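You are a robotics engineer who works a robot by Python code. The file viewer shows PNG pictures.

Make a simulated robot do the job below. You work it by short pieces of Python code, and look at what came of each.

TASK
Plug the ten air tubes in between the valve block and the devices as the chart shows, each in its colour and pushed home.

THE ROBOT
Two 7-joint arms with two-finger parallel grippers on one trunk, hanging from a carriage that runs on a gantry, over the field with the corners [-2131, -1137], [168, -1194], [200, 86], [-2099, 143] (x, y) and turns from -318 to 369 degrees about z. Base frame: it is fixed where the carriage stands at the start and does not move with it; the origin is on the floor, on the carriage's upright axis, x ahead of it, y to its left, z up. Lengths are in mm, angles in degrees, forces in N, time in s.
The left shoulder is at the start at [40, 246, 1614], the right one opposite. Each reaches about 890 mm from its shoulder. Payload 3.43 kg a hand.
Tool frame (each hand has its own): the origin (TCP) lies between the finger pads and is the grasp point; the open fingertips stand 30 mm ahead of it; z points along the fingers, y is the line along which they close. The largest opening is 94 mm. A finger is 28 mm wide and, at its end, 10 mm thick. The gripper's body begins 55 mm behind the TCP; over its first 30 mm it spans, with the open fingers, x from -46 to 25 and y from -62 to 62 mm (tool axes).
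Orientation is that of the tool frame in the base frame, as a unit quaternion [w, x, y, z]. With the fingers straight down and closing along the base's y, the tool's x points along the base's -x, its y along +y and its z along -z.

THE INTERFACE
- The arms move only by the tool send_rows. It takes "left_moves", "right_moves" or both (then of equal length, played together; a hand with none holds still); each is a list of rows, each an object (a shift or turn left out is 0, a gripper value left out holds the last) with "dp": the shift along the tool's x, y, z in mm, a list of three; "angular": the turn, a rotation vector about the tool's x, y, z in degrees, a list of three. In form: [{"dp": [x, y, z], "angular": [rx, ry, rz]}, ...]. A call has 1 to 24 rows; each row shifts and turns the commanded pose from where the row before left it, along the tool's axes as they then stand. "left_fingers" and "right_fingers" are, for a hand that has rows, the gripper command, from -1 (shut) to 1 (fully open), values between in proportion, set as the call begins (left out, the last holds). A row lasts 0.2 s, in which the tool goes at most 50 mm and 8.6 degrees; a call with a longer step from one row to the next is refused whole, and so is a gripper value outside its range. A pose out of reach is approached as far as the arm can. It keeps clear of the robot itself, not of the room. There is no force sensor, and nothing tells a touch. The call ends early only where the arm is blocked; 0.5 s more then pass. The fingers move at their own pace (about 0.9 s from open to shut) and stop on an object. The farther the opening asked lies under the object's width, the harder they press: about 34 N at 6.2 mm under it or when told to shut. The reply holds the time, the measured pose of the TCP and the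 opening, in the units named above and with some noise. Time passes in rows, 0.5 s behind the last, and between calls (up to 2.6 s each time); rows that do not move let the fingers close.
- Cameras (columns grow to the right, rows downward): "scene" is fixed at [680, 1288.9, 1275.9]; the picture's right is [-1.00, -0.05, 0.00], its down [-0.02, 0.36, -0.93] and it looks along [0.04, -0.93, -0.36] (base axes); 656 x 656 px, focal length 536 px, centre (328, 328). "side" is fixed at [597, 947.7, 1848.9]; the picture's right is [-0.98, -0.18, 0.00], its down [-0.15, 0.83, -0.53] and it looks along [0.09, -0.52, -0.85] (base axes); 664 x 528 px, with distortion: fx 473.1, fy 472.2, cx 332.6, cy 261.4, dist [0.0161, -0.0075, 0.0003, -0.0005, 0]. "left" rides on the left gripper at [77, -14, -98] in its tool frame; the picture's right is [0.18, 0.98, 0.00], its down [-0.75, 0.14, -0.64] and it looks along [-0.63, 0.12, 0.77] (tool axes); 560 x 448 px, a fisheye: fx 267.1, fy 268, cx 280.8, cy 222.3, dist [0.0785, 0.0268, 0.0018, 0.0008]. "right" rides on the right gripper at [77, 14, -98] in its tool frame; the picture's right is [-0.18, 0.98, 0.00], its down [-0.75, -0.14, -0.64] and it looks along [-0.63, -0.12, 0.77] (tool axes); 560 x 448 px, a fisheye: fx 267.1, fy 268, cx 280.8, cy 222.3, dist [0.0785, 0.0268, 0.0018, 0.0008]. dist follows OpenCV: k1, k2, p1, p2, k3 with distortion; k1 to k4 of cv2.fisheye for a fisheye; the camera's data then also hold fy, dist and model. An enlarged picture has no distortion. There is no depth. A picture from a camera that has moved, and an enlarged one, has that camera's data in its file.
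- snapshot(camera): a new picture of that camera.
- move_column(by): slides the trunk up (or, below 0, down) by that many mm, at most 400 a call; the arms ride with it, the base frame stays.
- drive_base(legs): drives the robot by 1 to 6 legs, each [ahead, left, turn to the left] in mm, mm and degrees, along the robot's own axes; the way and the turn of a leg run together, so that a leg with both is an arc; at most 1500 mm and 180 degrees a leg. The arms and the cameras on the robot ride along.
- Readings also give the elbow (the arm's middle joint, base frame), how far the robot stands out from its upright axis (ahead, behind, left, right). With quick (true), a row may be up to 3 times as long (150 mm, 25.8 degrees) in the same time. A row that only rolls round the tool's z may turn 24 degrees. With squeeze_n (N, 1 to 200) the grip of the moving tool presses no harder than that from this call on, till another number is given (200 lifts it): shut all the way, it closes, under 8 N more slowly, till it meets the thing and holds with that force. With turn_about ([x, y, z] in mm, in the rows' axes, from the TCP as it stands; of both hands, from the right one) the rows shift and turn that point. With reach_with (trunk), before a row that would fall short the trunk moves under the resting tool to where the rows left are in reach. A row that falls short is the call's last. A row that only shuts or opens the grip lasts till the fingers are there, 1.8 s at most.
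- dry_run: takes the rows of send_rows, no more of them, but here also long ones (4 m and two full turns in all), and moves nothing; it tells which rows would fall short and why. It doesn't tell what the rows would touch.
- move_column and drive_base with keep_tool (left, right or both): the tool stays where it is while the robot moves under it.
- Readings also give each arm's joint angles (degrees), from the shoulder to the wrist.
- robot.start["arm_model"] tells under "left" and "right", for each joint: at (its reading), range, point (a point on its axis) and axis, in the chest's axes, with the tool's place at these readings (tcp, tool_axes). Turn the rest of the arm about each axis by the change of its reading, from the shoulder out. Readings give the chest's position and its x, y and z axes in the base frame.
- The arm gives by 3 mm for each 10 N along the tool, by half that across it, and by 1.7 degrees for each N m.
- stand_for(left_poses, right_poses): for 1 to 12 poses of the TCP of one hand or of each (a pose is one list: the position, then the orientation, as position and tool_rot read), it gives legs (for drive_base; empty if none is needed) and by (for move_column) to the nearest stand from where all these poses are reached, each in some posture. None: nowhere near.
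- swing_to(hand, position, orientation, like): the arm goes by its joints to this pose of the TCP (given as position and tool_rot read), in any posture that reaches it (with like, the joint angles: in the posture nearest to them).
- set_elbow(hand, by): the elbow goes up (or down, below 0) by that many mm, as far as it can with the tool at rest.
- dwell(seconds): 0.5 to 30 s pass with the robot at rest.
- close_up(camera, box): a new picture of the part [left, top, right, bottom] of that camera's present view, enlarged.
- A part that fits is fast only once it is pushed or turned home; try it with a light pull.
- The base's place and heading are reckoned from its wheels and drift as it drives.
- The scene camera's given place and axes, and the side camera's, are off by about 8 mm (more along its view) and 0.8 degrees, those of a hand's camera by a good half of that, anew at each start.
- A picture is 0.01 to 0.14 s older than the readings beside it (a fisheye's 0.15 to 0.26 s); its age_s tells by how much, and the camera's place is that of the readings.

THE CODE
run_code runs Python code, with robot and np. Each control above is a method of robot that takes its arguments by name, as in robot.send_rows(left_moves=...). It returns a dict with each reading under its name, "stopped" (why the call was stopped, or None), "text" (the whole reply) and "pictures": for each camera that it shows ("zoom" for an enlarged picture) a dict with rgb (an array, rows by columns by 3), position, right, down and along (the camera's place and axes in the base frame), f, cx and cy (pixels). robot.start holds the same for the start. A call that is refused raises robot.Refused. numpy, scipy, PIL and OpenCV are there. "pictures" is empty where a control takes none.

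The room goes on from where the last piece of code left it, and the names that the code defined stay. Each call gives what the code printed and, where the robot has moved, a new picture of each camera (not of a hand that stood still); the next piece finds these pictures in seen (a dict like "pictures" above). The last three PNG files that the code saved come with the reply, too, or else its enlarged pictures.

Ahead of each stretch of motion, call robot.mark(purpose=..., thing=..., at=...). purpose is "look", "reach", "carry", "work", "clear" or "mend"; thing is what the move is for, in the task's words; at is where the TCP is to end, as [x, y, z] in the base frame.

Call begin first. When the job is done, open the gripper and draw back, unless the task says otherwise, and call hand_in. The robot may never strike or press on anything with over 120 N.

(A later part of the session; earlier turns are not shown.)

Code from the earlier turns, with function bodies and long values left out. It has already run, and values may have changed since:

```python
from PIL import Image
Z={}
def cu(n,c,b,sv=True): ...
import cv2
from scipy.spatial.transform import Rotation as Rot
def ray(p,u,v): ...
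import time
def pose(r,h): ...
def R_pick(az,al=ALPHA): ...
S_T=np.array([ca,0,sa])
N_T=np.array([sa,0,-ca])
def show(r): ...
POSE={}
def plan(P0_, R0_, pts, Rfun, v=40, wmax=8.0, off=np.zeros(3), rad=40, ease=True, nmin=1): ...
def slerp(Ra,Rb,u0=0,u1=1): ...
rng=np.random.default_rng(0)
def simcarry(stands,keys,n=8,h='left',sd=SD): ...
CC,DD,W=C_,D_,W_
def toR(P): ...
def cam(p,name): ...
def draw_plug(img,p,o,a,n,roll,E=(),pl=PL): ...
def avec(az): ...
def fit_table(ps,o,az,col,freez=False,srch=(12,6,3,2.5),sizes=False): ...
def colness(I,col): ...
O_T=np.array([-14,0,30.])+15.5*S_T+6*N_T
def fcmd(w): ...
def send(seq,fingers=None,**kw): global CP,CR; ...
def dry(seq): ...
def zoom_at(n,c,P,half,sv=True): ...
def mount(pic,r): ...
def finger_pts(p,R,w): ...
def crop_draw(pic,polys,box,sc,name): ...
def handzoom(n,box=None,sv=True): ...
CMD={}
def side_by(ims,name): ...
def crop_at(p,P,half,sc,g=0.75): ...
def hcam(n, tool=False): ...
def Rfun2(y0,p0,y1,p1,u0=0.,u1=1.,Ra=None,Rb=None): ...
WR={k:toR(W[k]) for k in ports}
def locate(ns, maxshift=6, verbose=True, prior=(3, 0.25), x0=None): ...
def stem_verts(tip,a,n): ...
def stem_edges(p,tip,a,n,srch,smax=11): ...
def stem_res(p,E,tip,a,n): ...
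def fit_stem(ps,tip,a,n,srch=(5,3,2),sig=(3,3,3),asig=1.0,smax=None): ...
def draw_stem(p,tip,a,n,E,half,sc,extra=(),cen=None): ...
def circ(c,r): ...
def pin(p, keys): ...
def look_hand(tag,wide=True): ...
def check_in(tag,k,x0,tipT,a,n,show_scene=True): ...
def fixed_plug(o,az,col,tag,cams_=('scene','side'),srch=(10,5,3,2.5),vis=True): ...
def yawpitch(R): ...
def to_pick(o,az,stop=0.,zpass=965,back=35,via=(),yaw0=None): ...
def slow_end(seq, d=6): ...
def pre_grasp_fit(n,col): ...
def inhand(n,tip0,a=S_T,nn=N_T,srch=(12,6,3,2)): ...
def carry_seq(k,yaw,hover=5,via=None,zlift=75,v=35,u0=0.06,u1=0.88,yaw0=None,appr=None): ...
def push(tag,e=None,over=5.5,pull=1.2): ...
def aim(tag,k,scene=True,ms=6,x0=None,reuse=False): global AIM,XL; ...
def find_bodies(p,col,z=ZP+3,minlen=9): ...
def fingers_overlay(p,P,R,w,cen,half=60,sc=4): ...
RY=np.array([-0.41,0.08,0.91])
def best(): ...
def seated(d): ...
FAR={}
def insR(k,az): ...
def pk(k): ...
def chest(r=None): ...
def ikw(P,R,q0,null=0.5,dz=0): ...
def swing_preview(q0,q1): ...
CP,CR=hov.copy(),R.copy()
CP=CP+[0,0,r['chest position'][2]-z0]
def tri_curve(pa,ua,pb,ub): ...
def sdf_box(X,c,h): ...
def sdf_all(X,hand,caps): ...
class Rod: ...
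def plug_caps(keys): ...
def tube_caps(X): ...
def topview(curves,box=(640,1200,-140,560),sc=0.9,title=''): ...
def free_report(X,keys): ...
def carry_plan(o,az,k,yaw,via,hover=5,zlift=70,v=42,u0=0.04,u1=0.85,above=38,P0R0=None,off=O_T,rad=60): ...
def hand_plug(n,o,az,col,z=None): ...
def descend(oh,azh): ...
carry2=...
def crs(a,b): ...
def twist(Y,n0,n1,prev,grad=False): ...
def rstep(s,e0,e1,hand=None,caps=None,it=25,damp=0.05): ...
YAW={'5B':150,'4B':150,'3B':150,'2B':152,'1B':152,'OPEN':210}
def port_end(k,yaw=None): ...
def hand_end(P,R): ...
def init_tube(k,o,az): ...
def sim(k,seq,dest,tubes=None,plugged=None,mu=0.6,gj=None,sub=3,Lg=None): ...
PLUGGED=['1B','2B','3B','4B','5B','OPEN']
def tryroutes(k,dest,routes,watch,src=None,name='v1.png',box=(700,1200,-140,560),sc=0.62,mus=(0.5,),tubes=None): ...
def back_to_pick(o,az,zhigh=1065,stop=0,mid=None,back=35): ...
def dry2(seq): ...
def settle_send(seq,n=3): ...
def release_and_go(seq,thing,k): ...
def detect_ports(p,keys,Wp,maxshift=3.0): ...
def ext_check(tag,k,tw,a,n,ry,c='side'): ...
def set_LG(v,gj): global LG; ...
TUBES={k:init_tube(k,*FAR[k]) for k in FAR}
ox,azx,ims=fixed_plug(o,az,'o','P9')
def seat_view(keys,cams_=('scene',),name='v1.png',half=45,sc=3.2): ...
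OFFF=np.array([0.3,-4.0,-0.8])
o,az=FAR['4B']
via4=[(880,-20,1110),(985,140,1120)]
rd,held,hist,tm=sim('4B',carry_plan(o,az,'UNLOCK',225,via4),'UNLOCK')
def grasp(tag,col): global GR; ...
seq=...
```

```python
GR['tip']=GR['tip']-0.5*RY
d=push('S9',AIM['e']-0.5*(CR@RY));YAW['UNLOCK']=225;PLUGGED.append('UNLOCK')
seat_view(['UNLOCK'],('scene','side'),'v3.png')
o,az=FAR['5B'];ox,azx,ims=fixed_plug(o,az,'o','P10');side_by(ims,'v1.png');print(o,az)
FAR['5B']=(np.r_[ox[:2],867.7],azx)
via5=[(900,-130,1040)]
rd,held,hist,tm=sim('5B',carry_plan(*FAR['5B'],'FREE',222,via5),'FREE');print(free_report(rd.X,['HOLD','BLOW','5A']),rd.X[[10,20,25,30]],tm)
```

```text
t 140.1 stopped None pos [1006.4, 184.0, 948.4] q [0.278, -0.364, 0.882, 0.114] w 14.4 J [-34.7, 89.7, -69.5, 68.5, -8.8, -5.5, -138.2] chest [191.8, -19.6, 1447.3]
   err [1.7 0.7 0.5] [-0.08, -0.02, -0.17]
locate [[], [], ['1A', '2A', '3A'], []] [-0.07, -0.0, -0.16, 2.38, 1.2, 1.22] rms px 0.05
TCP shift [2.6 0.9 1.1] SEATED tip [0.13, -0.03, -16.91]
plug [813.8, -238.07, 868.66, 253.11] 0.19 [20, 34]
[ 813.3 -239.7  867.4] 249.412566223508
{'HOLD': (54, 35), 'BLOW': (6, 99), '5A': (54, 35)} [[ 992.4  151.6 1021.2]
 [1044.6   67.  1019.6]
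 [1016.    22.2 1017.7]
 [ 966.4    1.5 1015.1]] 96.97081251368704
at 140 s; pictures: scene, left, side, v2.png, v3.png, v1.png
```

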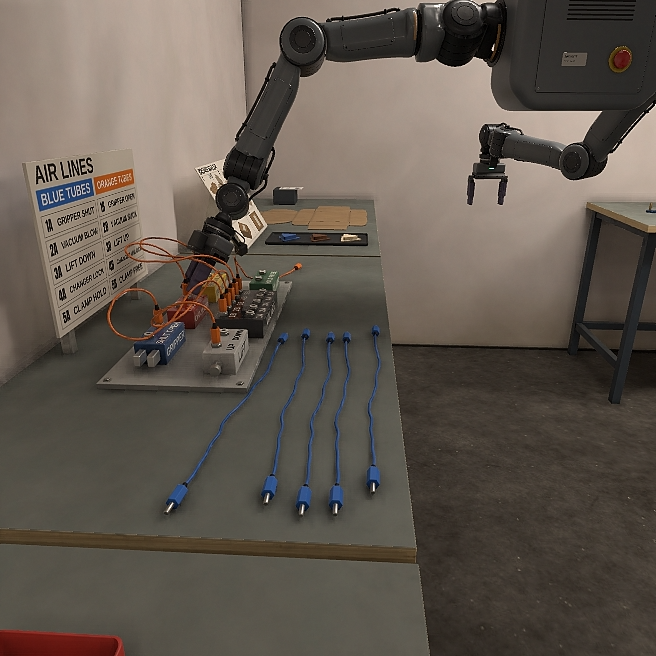

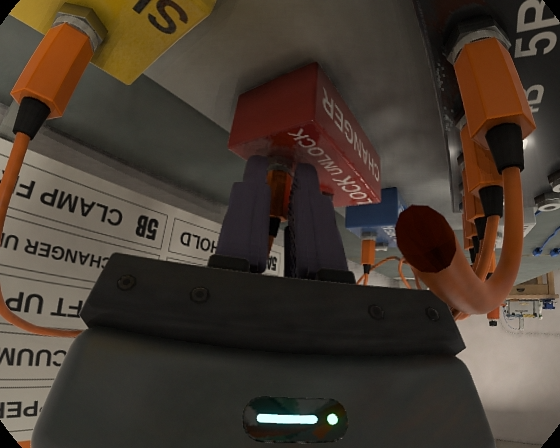

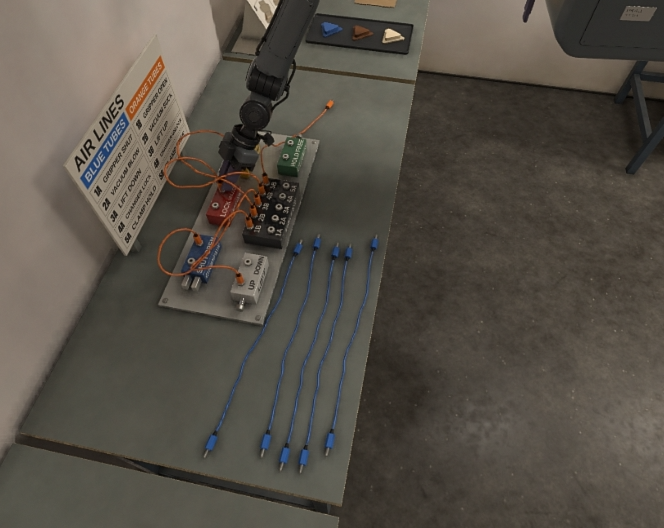

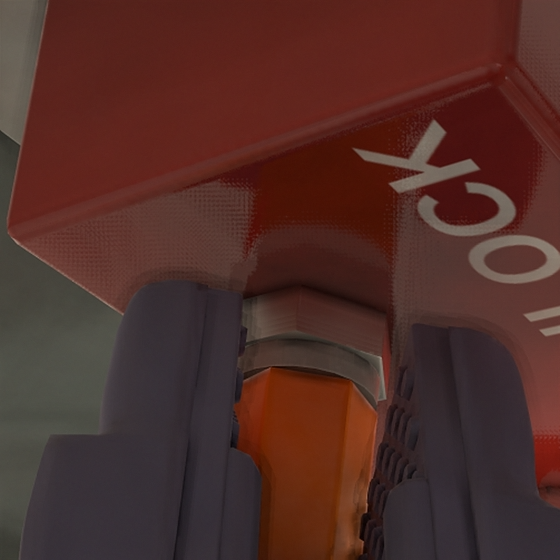

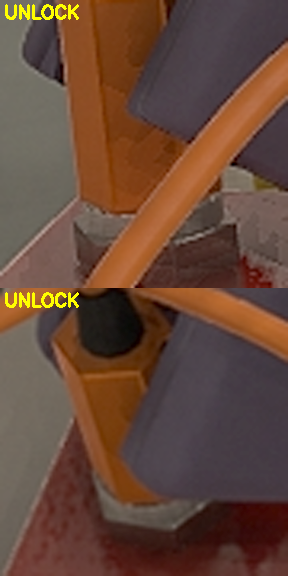

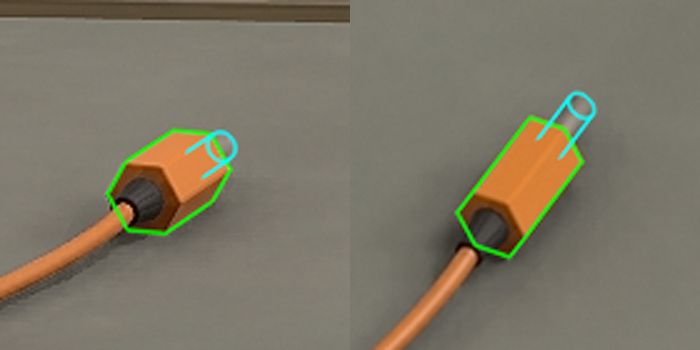

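```python
OFFF=np.array([-0.2,-3.0,-0.4])
o,az=FAR['5B'];az=252.;seq=back_to_pick(o+OFFF+[0,-0.5,0],az,zhigh=1065,mid=[(870,-100,1040)])
if dry2(seq):
    r=release_and_go(seq,'far end of the orange tube from 5B','CHANGER UNLOCK');handzoom('G10a');cu('t12','side',[150,105,350,305])
    grasp('G10','o');seq=carry2('FREE',222,via5,hover=6)
    if 13<GR['w']<16 and dry2(seq):
        robot.mark(purpose='carry',thing='orange tube from 5B to CLAMP FREE',at=seq[-1][0].tolist())
        r=settle_send(seq);aim('A10','FREE',ms=8,x0=np.array([0,0,0,2,1.5,3.]));TUBES['5B']=rd
```

```text
18 every row is in reach
t 141.1 stopped None pos [1003.7, 181.8, 949.0] q [0.279, -0.364, 0.881, 0.113] w 24.4 J [-34.8, 90.1, -69.6, 69.1, -8.7, -5.7, -138.0] chest [191.6, -19.6, 1447.5]
   err [-1.  -1.5  1.1] [-0.13, -0.2, -0.17]
t 145.5 stopped None pos [823.8, -211.0, 891.9] q [-0.373, -0.521, 0.719, -0.269] w 24.4 J [-3.6, 70.9, -84.3, 55.9, 55.9, 29.5, -91.9] chest [191.6, -19.6, 1447.5]
   err [0.3 0.1 1.9] [0.26, 0.03, -0.2]
before grip: s,n,y [0.96, -1.57, -2.93] yaw 1.15 e 0.18 95
t 146.3 stopped None pos [823.7, -211.1, 891.8] q [-0.373, -0.521, 0.719, -0.269] w 14.8 J [-3.6, 70.9, -84.3, 55.9, 55.9, 29.5, -91.9] chest [191.6, -19.6, 1447.5]
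   err [ 0.2 -0.   1.8] [0.26, 0.03, -0.2]
stem in hand [8.03, 0.55, 52.92] [-0.27, 0.0, 1.0, -0.09, 1.4] 0.54 39
16 every row is in reach
t 150.2 stopped None pos [866.9, -15.1, 970.3] q [0.279, -0.344, 0.89, 0.107] w 14.7 J [-25.6, 98.7, -46.6, 102.4, -44.3, -27.7, -127.8] chest [192.5, -20.8, 1450.2]
   err [-0.2 -1.   0.9] [-0.21, 0.11, 0.24]
stem in hand [8.43, 0.16, 53.49] [0.69, 0.0, -0.41, -0.01, 0.75] 0.29 41
locate [['FREE'], ['BLOW', 'HOLD', 'FREE', '4A', '5A'], ['HOLD', 'FREE', '4A', '5A'], ['BLOW']] [-0.23, -0.2, -0.07, -1.0, 0.1, 2.64] rms px 0.18
TCP shift [-0.8 -0.1  2.6] axis [-0.012, 0.015, -1.0]
port local [0.02, 0.02, 0.0]
tip - port (hand) [-2.56, -1.67, 4.66]
pin 2 [0.74, -1.35] sd [0.23, 0.06]
scene: depth 1.21 res 0.26 32 tip - port (both) [-1.85, -0.91, 4.05]
at 151 s; pictures: scene, left, side, G10a.png, t12.png, v1.png
```

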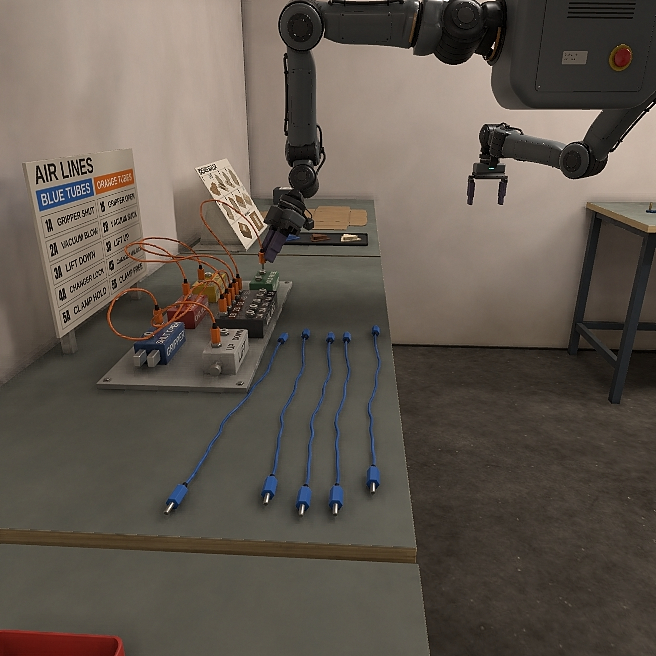

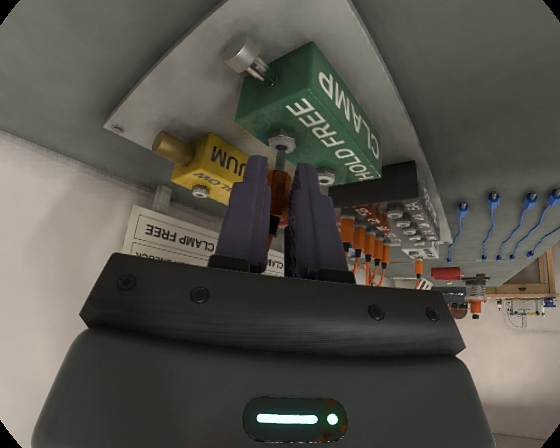

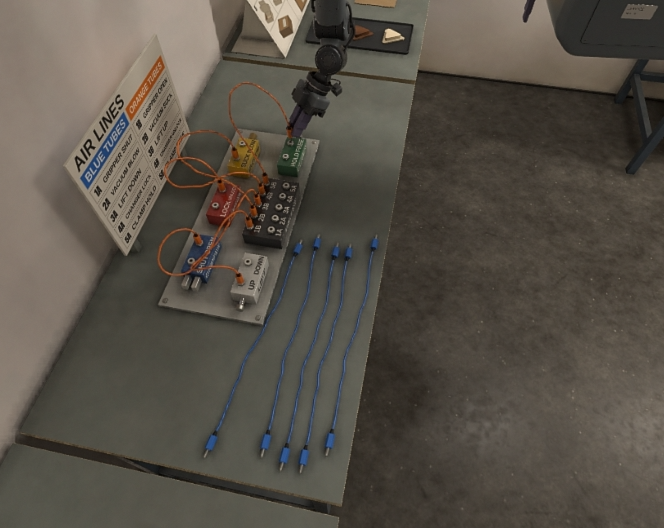

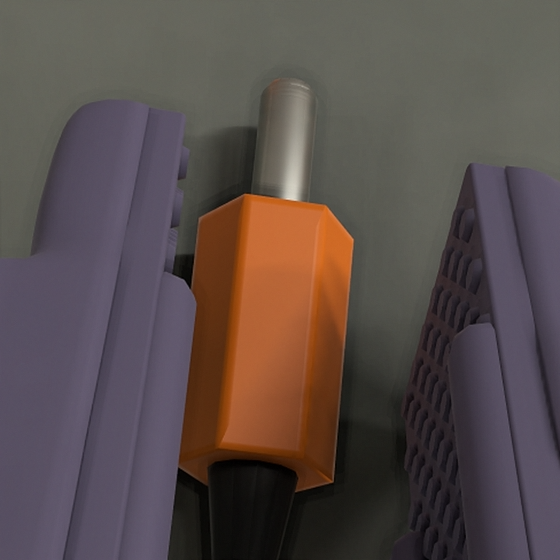

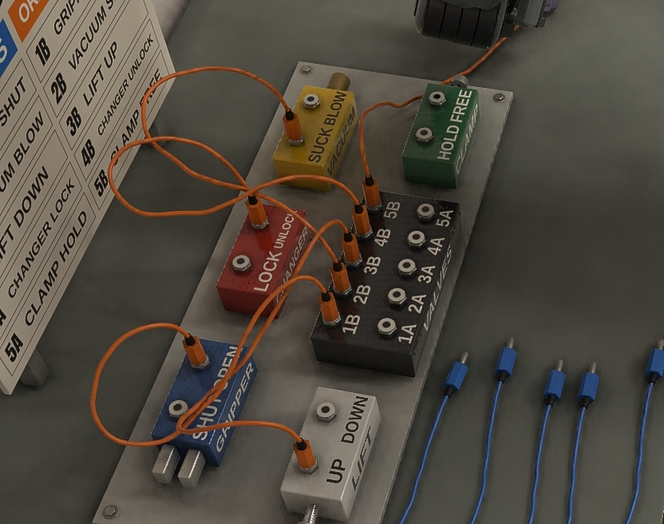

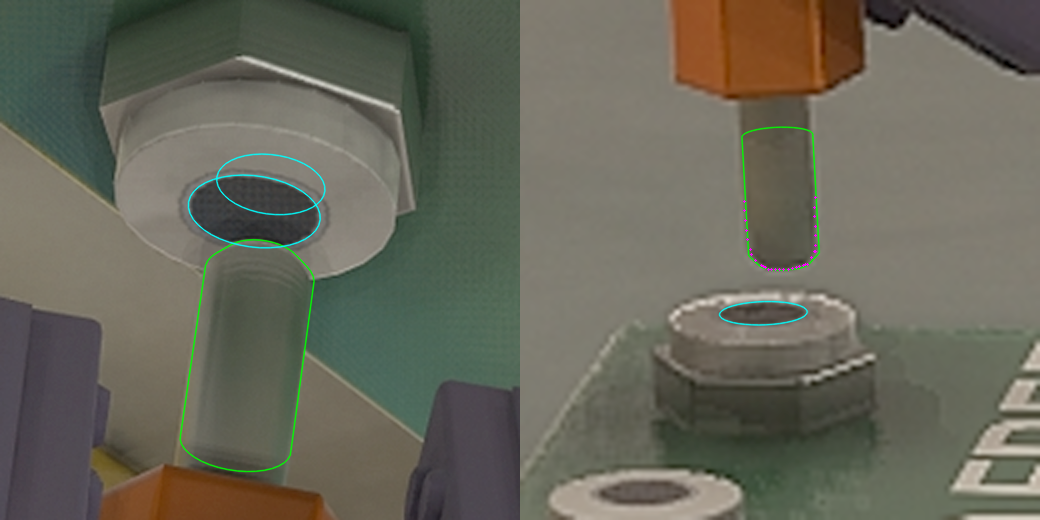

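```python
GR['tip']=GR['tip']+1.1*RY
d=push('S10',AIM['e']+1.1*(CR@RY));YAW['FREE']=222;PLUGGED.append('FREE')
seat_view(['FREE'],('scene','side'),'v3.png')
BN={};BF={};ims=[]
for i in range(1,6):
    b=toR(W[f'b{i}nb']);az0=[256,268,268,270,271][i-1]
    o,az,im=fixed_plug(b+36.5*avec(az0),az0,'b',f'PB{i}');BN[i]=(o,az%360);ims.append(im[1][40:310,40:310])
side_by(ims,'v1.png')
```

```text
t 153.1 stopped None pos [868.3, -14.4, 948.7] q [0.282, -0.343, 0.89, 0.108] w 14.7 J [-25.4, 94.4, -45.3, 98.7, -45.2, -29.3, -130.4] chest [192.5, -20.8, 1450.1]
   err [-0.7 -1.2 -1.5] [0.04, -0.15, 0.13]
numpy/_core/fromnumeric.py:3860: RuntimeWarning: Mean of empty slice.
  return _methods._mean(a, axis=axis, dtype=dtype,
numpy/_core/_methods.py:144: RuntimeWarning: invalid value encountered in scalar divide
  ret = ret.dtype.type(ret / rcount)
locate [[], [], [], []] [0.0, 0.0, 0.0, 0.0, 0.0, 0.0] rms px nan
TCP shift [0. 0. 0.] SEATED tip [0.59, 0.37, -17.65]
plug [800.36, 303.56, 867.66, 261.53] 0.22 [33, 42]
plug [758.17, 278.79, 867.57, 269.03] 0.24 [35, 40]
plug [707.13, 296.95, 867.31, 267.73] 0.24 [35, 41]
plug [675.06, 294.0, 867.25, 268.46] 0.23 [24, 41]
plug [614.7, 255.96, 867.12, 266.65] 0.21 [29, 42]
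at 153 s; pictures: scene, left, side, v2.png, v3.png, v1.png
```

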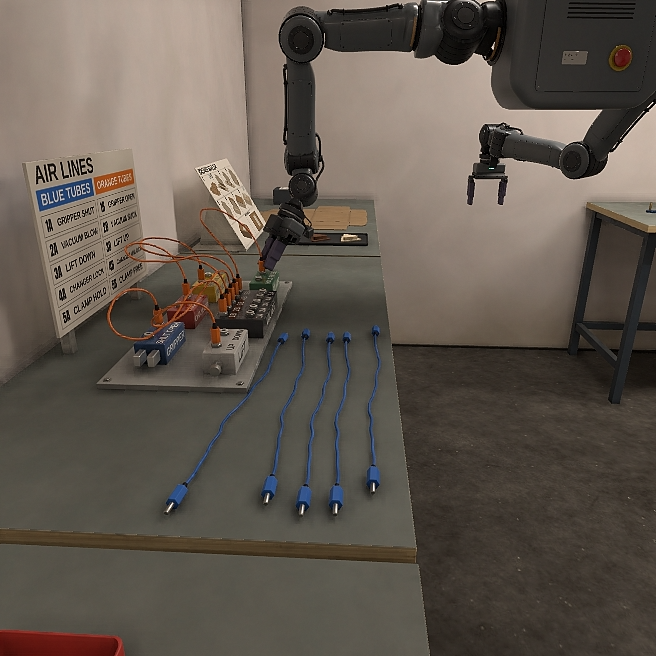

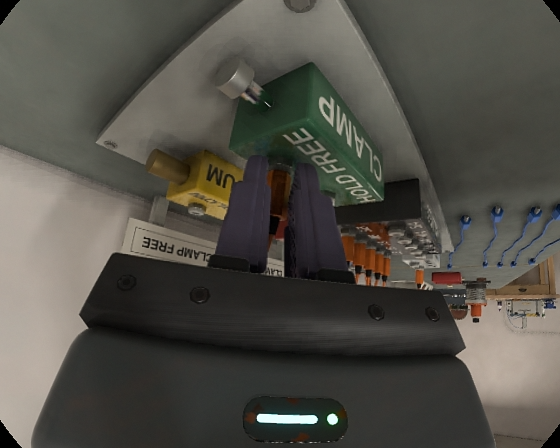

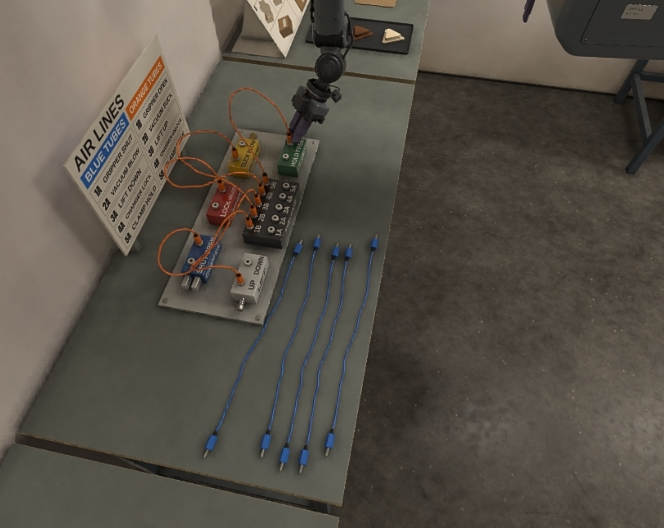

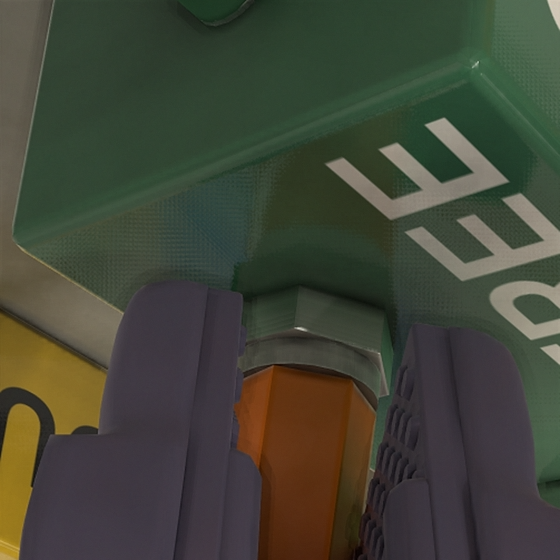

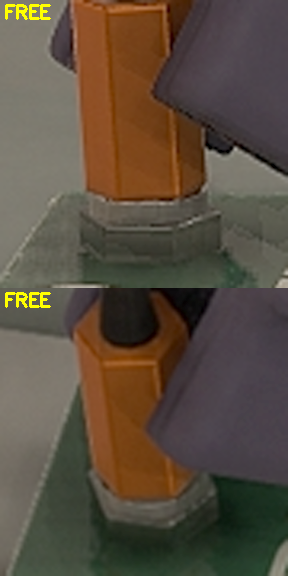

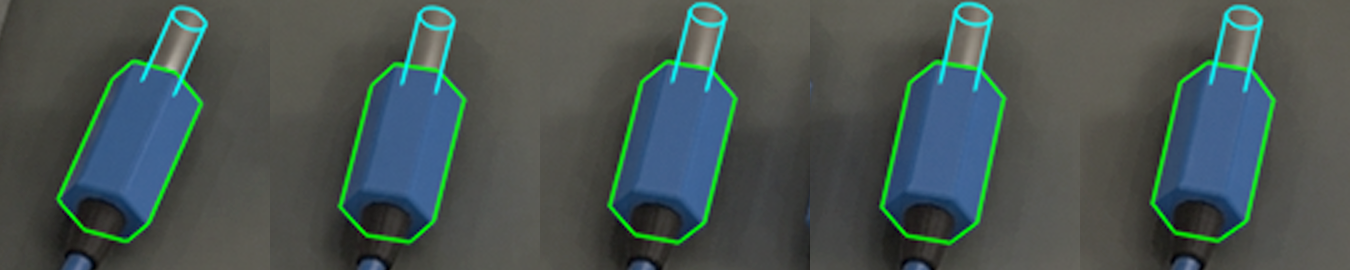

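```python
SD2=rng.uniform([-40,0,-130,30,-70,-90,-160],[80,100,130,110,70,60,160],(26,7))
def table2(stands,cases,top=8,h='left'):
    TB={k:simcarry(stands,v,h=h,sd=SD2) for k,v in cases.items()};M=np.array([TB[k][0] for k in cases]).T;print(h,list(cases))
    for i in np.argsort(-M.min(1))[:top]: print('  ',stands[i],' '.join(f"{TB[k][0][i]:4.0f}({TB[k][1][i][0][2]:4.0f},{TB[k][1][i][0][6]:4.0f})" for k in cases))
    return TB
def pkb(i,daz=0): o,az=BN[i];return [*(o+15.5*avec(az)),az+daz,55]
stands=[(195,82,hd,cz) for hd in [-10,-20,-30,-40,-50,-60,-70] for cz in [1340,1380,1420,1450,1480]]
t0=time.time()
for a in(20,45):
    TBn=table2(stands,{f'b{i}':[pkb(i,5 if i==1 else 0),insR(f'{i}A',a)] for i in(1,2,3,5)},6)
far={'SHUT':(858,750,95),'BLOW':(785,700,103),'DOWN':(760,665,110),'LOCK':(745,625,115),'HOLD':(725,580,122)}
TBf=table2(stands,{k:[[v[0],v[1],865,v[2],55],insR(k,-25)] for k,v in far.items()},8)
print(time.time()-t0)
```

```text
left ['b1', 'b2', 'b3', 'b5']
   (195, 82, -50, 1340)    6( -71, -94)   10( -83,-104)   12( -91,-109)    9( -90,-128)
   (195, 82, -60, 1380)    4( -36, -93)    7( -65, -94)    6( 116,-102)   12( 109,-123)
   (195, 82, -40, 1340)    7( -48,-124)   11( -65,-120)    8( -72,-122)    1( -75,-134)
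   (195, 82, -60, 1420)    0( -37, -97)    3( -47,-101)   11( 118,-101)   14( 110,-122)
   (195, 82, -70, 1380)    1( -18, -88)    1( -40, -92)    0( -45, -97)    4( 118,-119)
   (195, 82, -70, 1420)    0( -16,-101)    6( 138, -88)    7( -43, -96)    8( -61,-117)
left ['b1', 'b2', 'b3', 'b5']
   (195, 82, -10, 1340)   12(-121,-133)   16(-111,-139)   15(-108,-145)   13( -96,-149)
   (195, 82, -60, 1480)   12( -33,-126)   13( -47,-103)   14( -50,-105)   12( -72,-118)
   (195, 82, -20, 1420)   11(-114,-123)   16(-110,-133)   17(-107,-140)   14( -98,-147)
   (195, 82, -20, 1380)   11(-116,-131)   16(-106,-138)   14(-102,-144)   11( -91,-148)
   (195, 82, -60, 1420)   21( -36, -99)   19( -49,-100)   11( 118,-101)   11( 110,-122)
   (195, 82, -70, 1450)   11( -16,-119)   13( -30, -98)   10( -34,-101)   11( -59,-115)
left ['SHUT', 'BLOW', 'DOWN', 'LOCK', 'HOLD']
   (195, 82, -60, 1380)   15(  39, -60)   33( -80,  54)   24( -64,  56)   22( -83,  65)   16( -88,  71)
   (195, 82, -60, 1340)   12(  42, -37)   34( -81,  59)   19( -73,  63)   22( -79,  67)   15( -80,  73)
   (195, 82, -70, 1340)    9(-118, -66)   26( -91,  75)    9( 108,  75)   28( -87,  81)   19( 114,  83)
   (195, 82, -50, 1380)   15(  27, -60)    3( -78,  41)   16( 131, 145)    6( -93,  58)    2(-101,  66)
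   (195, 82, -70, 1380)  -24(  59, -78)   31( -86,  70)   14( -86,  74)   35( -82,  77)   24( -84,  81)
   (195, 82, -50, 1420)  -26(  14, -70)    7( -86,  36)   17( -87,  44)   10( -93,  53)    6(-102,  62)
   (195, 82, -50, 1340)   13( 130, 139)    2( -58,  42)   20( 127, 140)    2( -84,  59)  -27( -97,  67)
   (195, 82, -40, 1380)   16(  -1, -52)  -37( -75,  29)    7( 127, 141)   -6( 129, 144)  -29(-113,  62)
9.46137523651123
at 153 s; pictures: none, as the robot has not moved
```

```python
sdA=np.array([[-30,70,-40,60,50,40,-100],[-20,60,-60,60,60,40,-110],[0,50,-30,50,50,40,-100],[20,50,-50,60,50,40,-100.]])
stands=[(194,80,hd,cz) for hd in [-55,-60,-65] for cz in [1400,1425,1450,1475]]
for a in(35,45,55):
    TB={i:simcarry(stands,[pkb(i,5 if i==1 else 0),insR(f'{i}A',a)],sd=sdA) for i in range(1,6)};M=np.array([TB[i][0] for i in TB]).T
    print(a,[(stands[i][2:],np.round(M[i]).astype(int).tolist()) for i in np.argsort(-M.min(1))[:4]])
O0=CP+CR@O_T
seq=plan(CP,CR,[O0-CR[:,2]*35,np.array([785,-50,1010.])],slerp(CR,CR),off=O_T,v=35)
if dry(seq):
    robot.mark(purpose='clear',thing='plug in CLAMP FREE',at=seq[-1][0].tolist())
    r=send([(CP,CR)],fcmd(25));r=send(seq)
    o,az=BN[1];robot.mark(purpose='reach',thing='first blue tube, valve end',at=(o-R_pick(az)@O_T).tolist())
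    c0,Rb0=chest(r);dv=Rb0.T@np.array([194-c0[0],80-c0[1],0])
    r=robot.drive_base(legs=[[float(dv[0]),float(dv[1]),0],[0,0,25]]);show(r);print(r['robot x, y, heading'])
    c1,Rb1=chest(r);CP=c1+Rb1@Rb0.T@(CP-c0);CR=Rb1@Rb0.T@CR;print('cmd',CP,pose(r,'left')[0]-CP,np.degrees(Rot.from_matrix(pose(r,'left')[1]@CR.T).as_rotvec()))
```

```text
35 [((-65, 1450), [14, 16, 16, 14, 12]), ((-65, 1475), [10, 11, 11, 11, 12]), ((-65, 1425), [12, 14, 12, 9, 9]), ((-60, 1450), [10, 9, 5, 5, 10])]
45 [((-65, 1475), [16, 21, 19, 18, 15]), ((-60, 1475), [13, 13, 14, 16, 11]), ((-65, 1450), [19, 18, 17, 14, 10]), ((-55, 1475), [6, 8, 10, 14, 9])]
55 [((-65, 1475), [16, 20, 19, 13, 7]), ((-60, 1475), [20, 21, 13, 7, 4]), ((-55, 1475), [15, 16, 10, 5, 3]), ((-65, 1450), [18, 18, 17, 7, 2])]
6 every row is in reach
t 153.9 stopped None pos [868.2, -14.4, 948.8] q [0.282, -0.343, 0.89, 0.107] w 24.5 J [-25.4, 94.4, -45.3, 98.7, -45.2, -29.3, -130.4] chest [192.5, -20.8, 1450.2]
   err [-0.8 -1.2 -1.4] [-0.06, -0.19, 0.1]
t 155.6 stopped None pos [768.5, -65.1, 1042.8] q [0.282, -0.343, 0.89, 0.107] w 24.5 J [-19.8, 102.4, -36.7, 124.5, -69.6, -31.3, -104.7] chest [192.5, -20.8, 1450.2]
   err [0.4 0.1 0.8] [-0.06, -0.19, 0.1]
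t 158.1 stopped None pos [736.6, 278.1, 1042.6] q [0.252, -0.524, 0.797, 0.164] w 24.5 J [-19.9, 102.3, -36.7, 124.4, -69.5, -31.3, -104.8] chest [193.1, 81.3, 1449.9]
[193.3, 81.0, -60.5]
cmd [ 735.2  279.7 1041.7] [ 1.4 -1.6  0.9] [-0.1 -0.1  0.1]
at 158 s; pictures: scene, right, left, side
```

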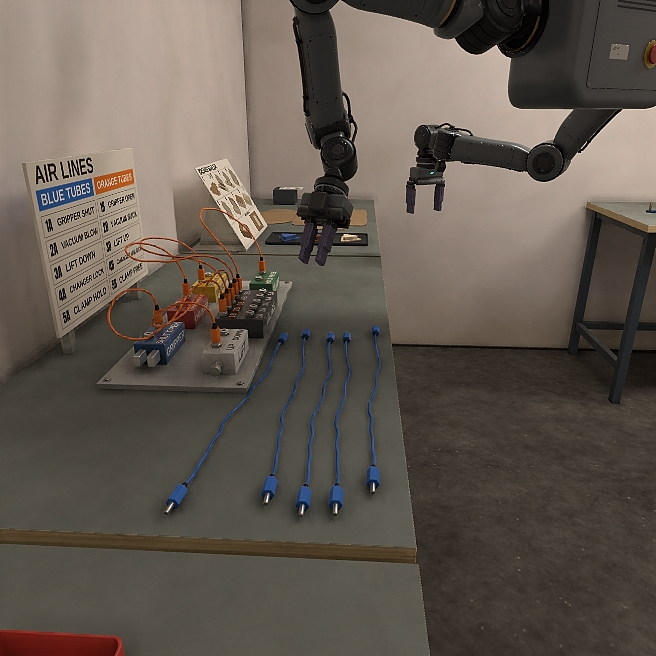

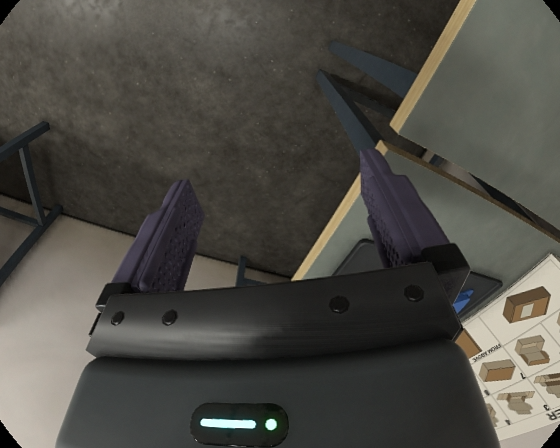

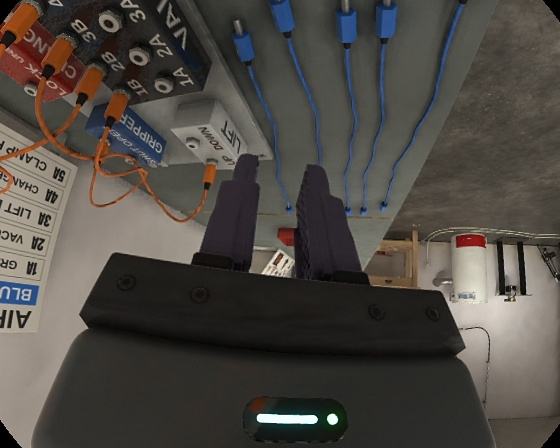

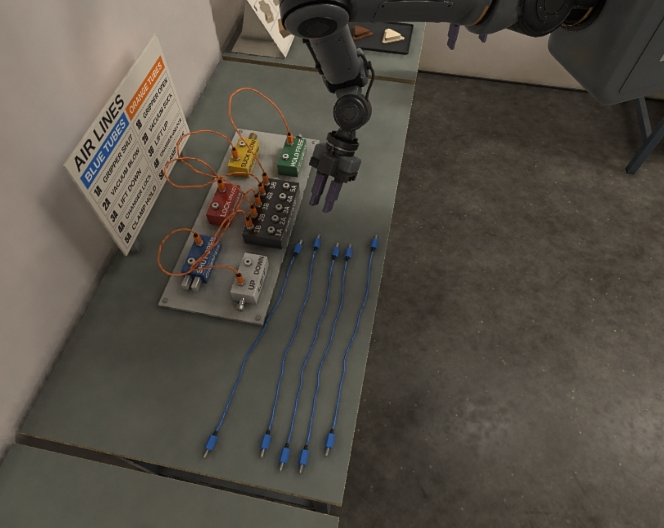

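```python
handzoom('L20a',[90,0,220,130],False);handzoom('L20b',[110,90,230,200],False);handzoom('L20c',[215,0,400,110],False)
T20,det,x20=locate(['L20a','L20b'],9,prior=(6,0.4));print('TCP shift',T20[0]@CP+T20[1]-CP)
for i in(1,2,3):
    oh,azh,im=hand_plug('L20c',BN[i][0]-x20[3:],BN[i][1],'b');print(i,oh-BN[i][0],azh-BN[i][1])
p3=cam(Z['L3c'],'scene');P3,R3=pose(POSE['L3a'],'left')
for uv in[(187,165),(426,158),(185,105),(433,97)]:
    o_,d_=ray(p3,*uv);t=(-55-(o_-P3)@R3[:,2])/(d_@R3[:,2]);print('body',R3.T@(o_+t*d_-P3))
pz=cam(cu('t13','side',[220,220,330,320]),'side');pz2=cam(cu('t13c','scene',[195,290,305,400]),'scene')
o,az=BN[1]
for daz in(0,5):
    R=R_pick(az+daz);G=o-R@O_T+(avec(az+daz)-avec(az))*15
    pts=np.array([[x,y,z] for x in(-25,25) for y in(-46,46) for z in(-55,-75,-100,-130)]);Pw=G+pts@R.T;print(daz,Pw[(Pw[:,0]>830)&(Pw[:,2]<935)].round().tolist())
```

```text
locate [['1A', '2A', '3A'], ['SHUT', 'DOWN', '1A']] [-0.02, -0.28, 0.12, 2.87, 2.19, 2.8] rms px 0.18
TCP shift [2.8 2.3 2.9]
hand sees [795.75, 299.1, 866.4, 261.68] 0.12 48
1 [-4.6 -4.5 -1.3] 0.15367313801255023
hand sees [754.02, 274.84, 866.4, 268.84] 0.23 59
2 [-4.1 -3.9 -1.2] -0.18561702699633997
hand sees [703.54, 293.22, 866.4, 267.87] 0.22 57
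3 [-3.6 -3.7 -0.9] 0.13449055031577473
body [-24.1  47.9 -55. ]
body [-25.  -47.1 -55. ]
body [ 12.6  49.1 -55. ]
body [ 12.5 -47.  -55. ]
0 [[859.0, 387.0, 901.0], [862.0, 403.0, 913.0], [865.0, 424.0, 927.0]]
5 [[853.0, 392.0, 901.0], [854.0, 408.0, 913.0], [855.0, 429.0, 927.0]]
at 158 s; pictures: t13.png, t13c.png
```

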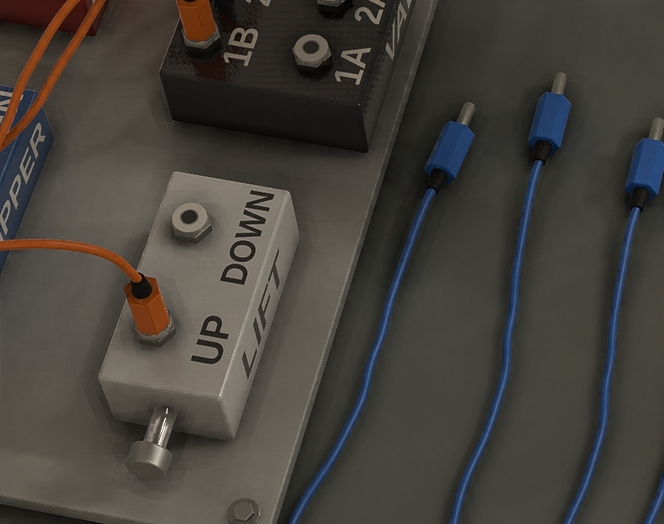

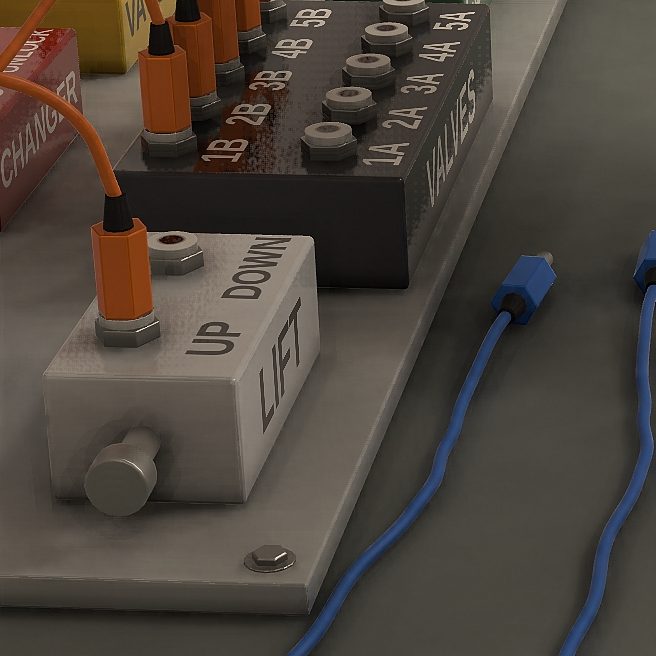

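```python
OFFB=np.array([-3.5,-3.5,-1.0]);SH=np.array([2.8,2.3,3.0])
o,az=BN[1];DAZ=7;og=o+OFFB+15*(avec(az+DAZ)-avec(az))
y0,p0=yawpitch(CR);O0=CP+CR@O_T;print(y0,p0,O0)
seq=plan(CP,CR,[og+[-5,0,100],og+[0,0,35]],Rfun2(y0,p0,az+DAZ,55,0,0.85,Ra=CR),off=O_T,v=40)
down=[(seq[-1][0]-[0,0,z],seq[-1][1]) for z in(18,35)]
if dry(seq+down):
    r=settle_send(seq,2);handzoom('H11a',[215,150,335,270],False)
    oh,azh,im=hand_plug('H11a',o+OFFB,az,'b');side_by([im],'v1.png');print(oh-o)
```

```text
246.5192505401454 -34.986532718196834 [ 744.2  300.5 1009.7]
16 every row is in reach
t 161.8 stopped None pos [801.1, 333.0, 926.1] q [-0.332, -0.619, 0.634, -0.324] w 24.5 J [-32.4, 54.0, -44.0, 24.9, 73.1, 66.4, -81.8] chest [193.6, 80.2, 1450.6]
   err [1.6 1.1 1.8] [-0.27, 0.02, 0.1]
hand sees [796.87, 299.23, 866.4, 261.63] 0.45 78
[-3.5 -4.3 -1.3]
at 162 s; pictures: scene, left, side, v1.png
```

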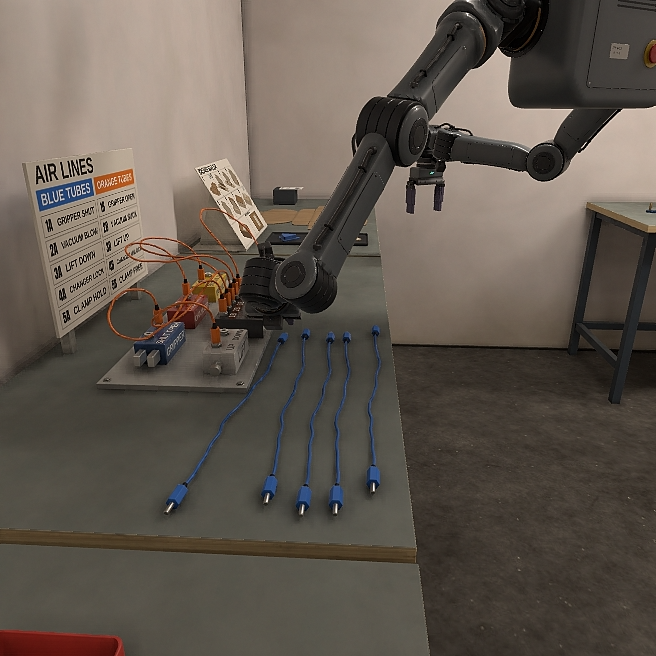

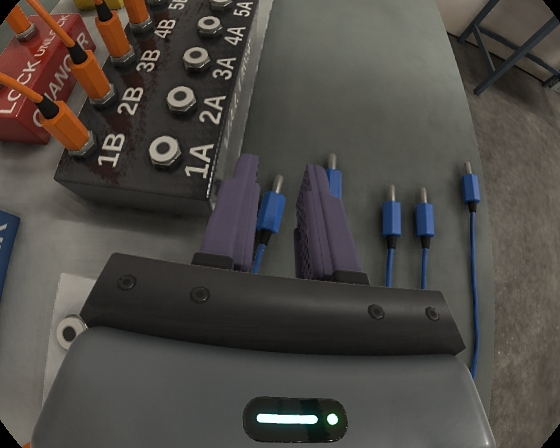

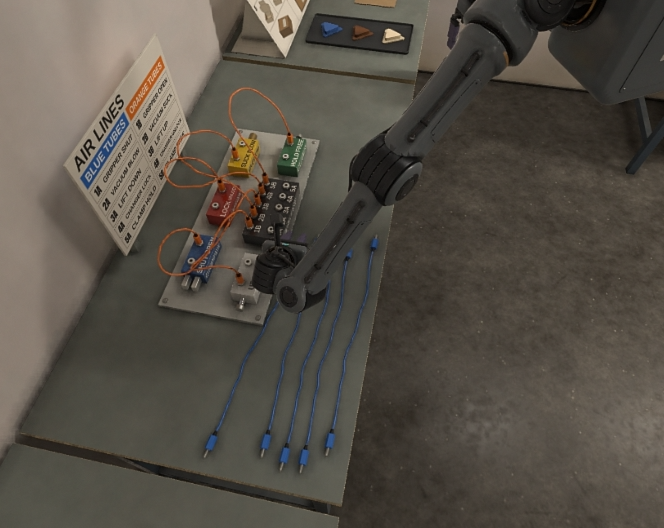

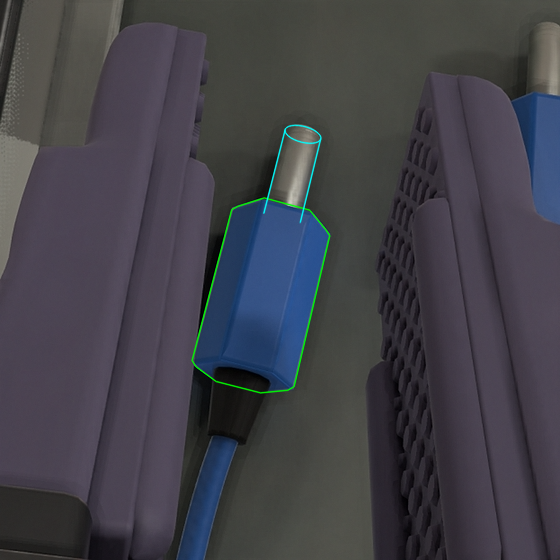

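```python
def pre_grasp_fit(n,col,daz=0):
    P,R=CMD[n];az=yawpitch(R)[0];o0=P+R@O_T+15*(avec(az-daz)-avec(az))
    xa,Es,e=fit_table([hcam(n)],o0,az-daz,col,freez=True,srch=(25,12,6,3,2.5));ot=R.T@(xa[:3]+15*(avec(az)-avec(xa[3]))-P);d=ot-O_T
    print('before grip: s,n,y',np.round([d@S_T,d@N_T,d[1]],2).tolist(),'yaw',round((xa[3]-az+180)%360-180,2),'e',round(e,2),len(Es[0]));return ot
def grasp(tag,col,daz=0):
    global GR
    ot=pre_grasp_fit(tag+'a',col,daz);d=ot-O_T
    if abs(d[1])>4.5 or abs(d@S_T)>6 or abs(d@N_T)>5: raise RuntimeError('plug not where expected')
    if abs(d[1])>3 or abs(d@S_T)>2.2 or d@N_T<-2.0:
        c=d+RY*0.35*(d@N_T)/0.86;P1=CP+0.8*(CR@c);print('correct',P1-CP)
        send([(P1,CR)]*3);handzoom(tag+'a',sv=False);ot=pre_grasp_fit(tag+'a',col,daz);d=ot-O_T
    r=send([(CP,CR)],-1);handzoom(tag+'b',sv=False)
    ot=ot+RY*0.4*(d@N_T)/0.86
    t0=ot+15.5*S_T;t0[1]=-0.45
    tip,a,nn,im=inhand(tag+'b',t0);GR=dict(tip=tip,a=a,n=nn,col=col,w=r['left_width']);return im
og=oh+15*(avec(az+DAZ)-avec(azh))+[-0.7,0,0]
r=descend(og,az+DAZ);handzoom('G11a',sv=False);im=grasp('G11','b',DAZ);side_by([Z['G11a']['rgb'],Z['G11b']['rgb']],'v3.png')
def carryA(k,yaw,hover=6):
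    off=GR['tip']-15.5*GR['a'];O0=CP+CR@off;Oh=WR[k]-SH+[0,0,15.5+hover];y0,p0=yawpitch(CR)
    pts=[O0+[0,-5,85],Oh+[-14,-8,42],Oh]
    return slow_end(plan(CP,CR,pts,Rfun2(y0,p0,yaw,-35,0.1,0.88,Ra=CR),off=off,v=35,rad=45),4)
seq=carryA('1A',222)
if 13<GR['w']<16 and dry2(seq):
    robot.mark(purpose='carry',thing='blue tube to valve port 1A',at=seq[-1][0].tolist())
    r=settle_send(seq);aim('A11','1A',ms=8,x0=np.array([0,0,0,3,2,3.]))
```

```text
t 163.1 stopped None pos [800.4, 330.6, 891.8] q [-0.332, -0.619, 0.634, -0.324] w 24.5 J [-27.3, 49.0, -37.3, 19.5, 56.9, 75.8, -96.3] chest [193.7, 80.3, 1450.6]
   err [ 1.6 -0.5  2.7] [-0.27, 0.02, 0.1]
before grip: s,n,y [-1.99, -1.48, -0.77] yaw -6.99 e 0.38 122
t 163.9 stopped None pos [800.3, 330.6, 891.8] q [-0.332, -0.619, 0.634, -0.324] w 14.7 J [-27.3, 49.0, -37.4, 19.5, 56.9, 75.8, -96.3] chest [193.7, 80.2, 1450.6]
   err [ 1.5 -0.5  2.7] [-0.27, 0.02, 0.1]
stem in hand [7.54, -0.91, 51.86] [1.6, 0.0, -0.46, -0.22, -0.38] 0.33 43
16 every row is in reach
t 168.3 stopped None pos [847.2, 285.4, 968.8] q [0.281, -0.342, 0.89, 0.106] w 14.7 J [3.3, 94.7, -64.5, 103.7, -42.7, -40.1, -155.5] chest [194.5, 81.9, 1447.8]
   err [0.2 0.  0.3] [-0.17, -0.11, -0.02]
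stem in hand [7.58, -0.67, 51.9] [0.06, -0.0, 0.24, 0.11, 0.78] 0.25 41
locate [['1A', '2A'], ['1A', '2A', '3A'], ['1A'], ['2A', '3A', '4A']] [-0.3, -0.04, -0.18, 2.52, 1.53, 2.91] rms px 0.17
TCP shift [2.8 1.1 2.5] axis [0.008, -0.008, -1.0]
port local [0.04, 0.06, 0.0]
tip - port (hand) [0.04, -1.41, 5.38]
pin 1 [0.4, -0.54] sd [0.0, 0.0]
scene: depth -0.32 res 0.24 31 tip - port (both) [-0.15, -1.61, 5.54]
at 168 s; pictures: scene, left, side, v3.png, v1.png
```

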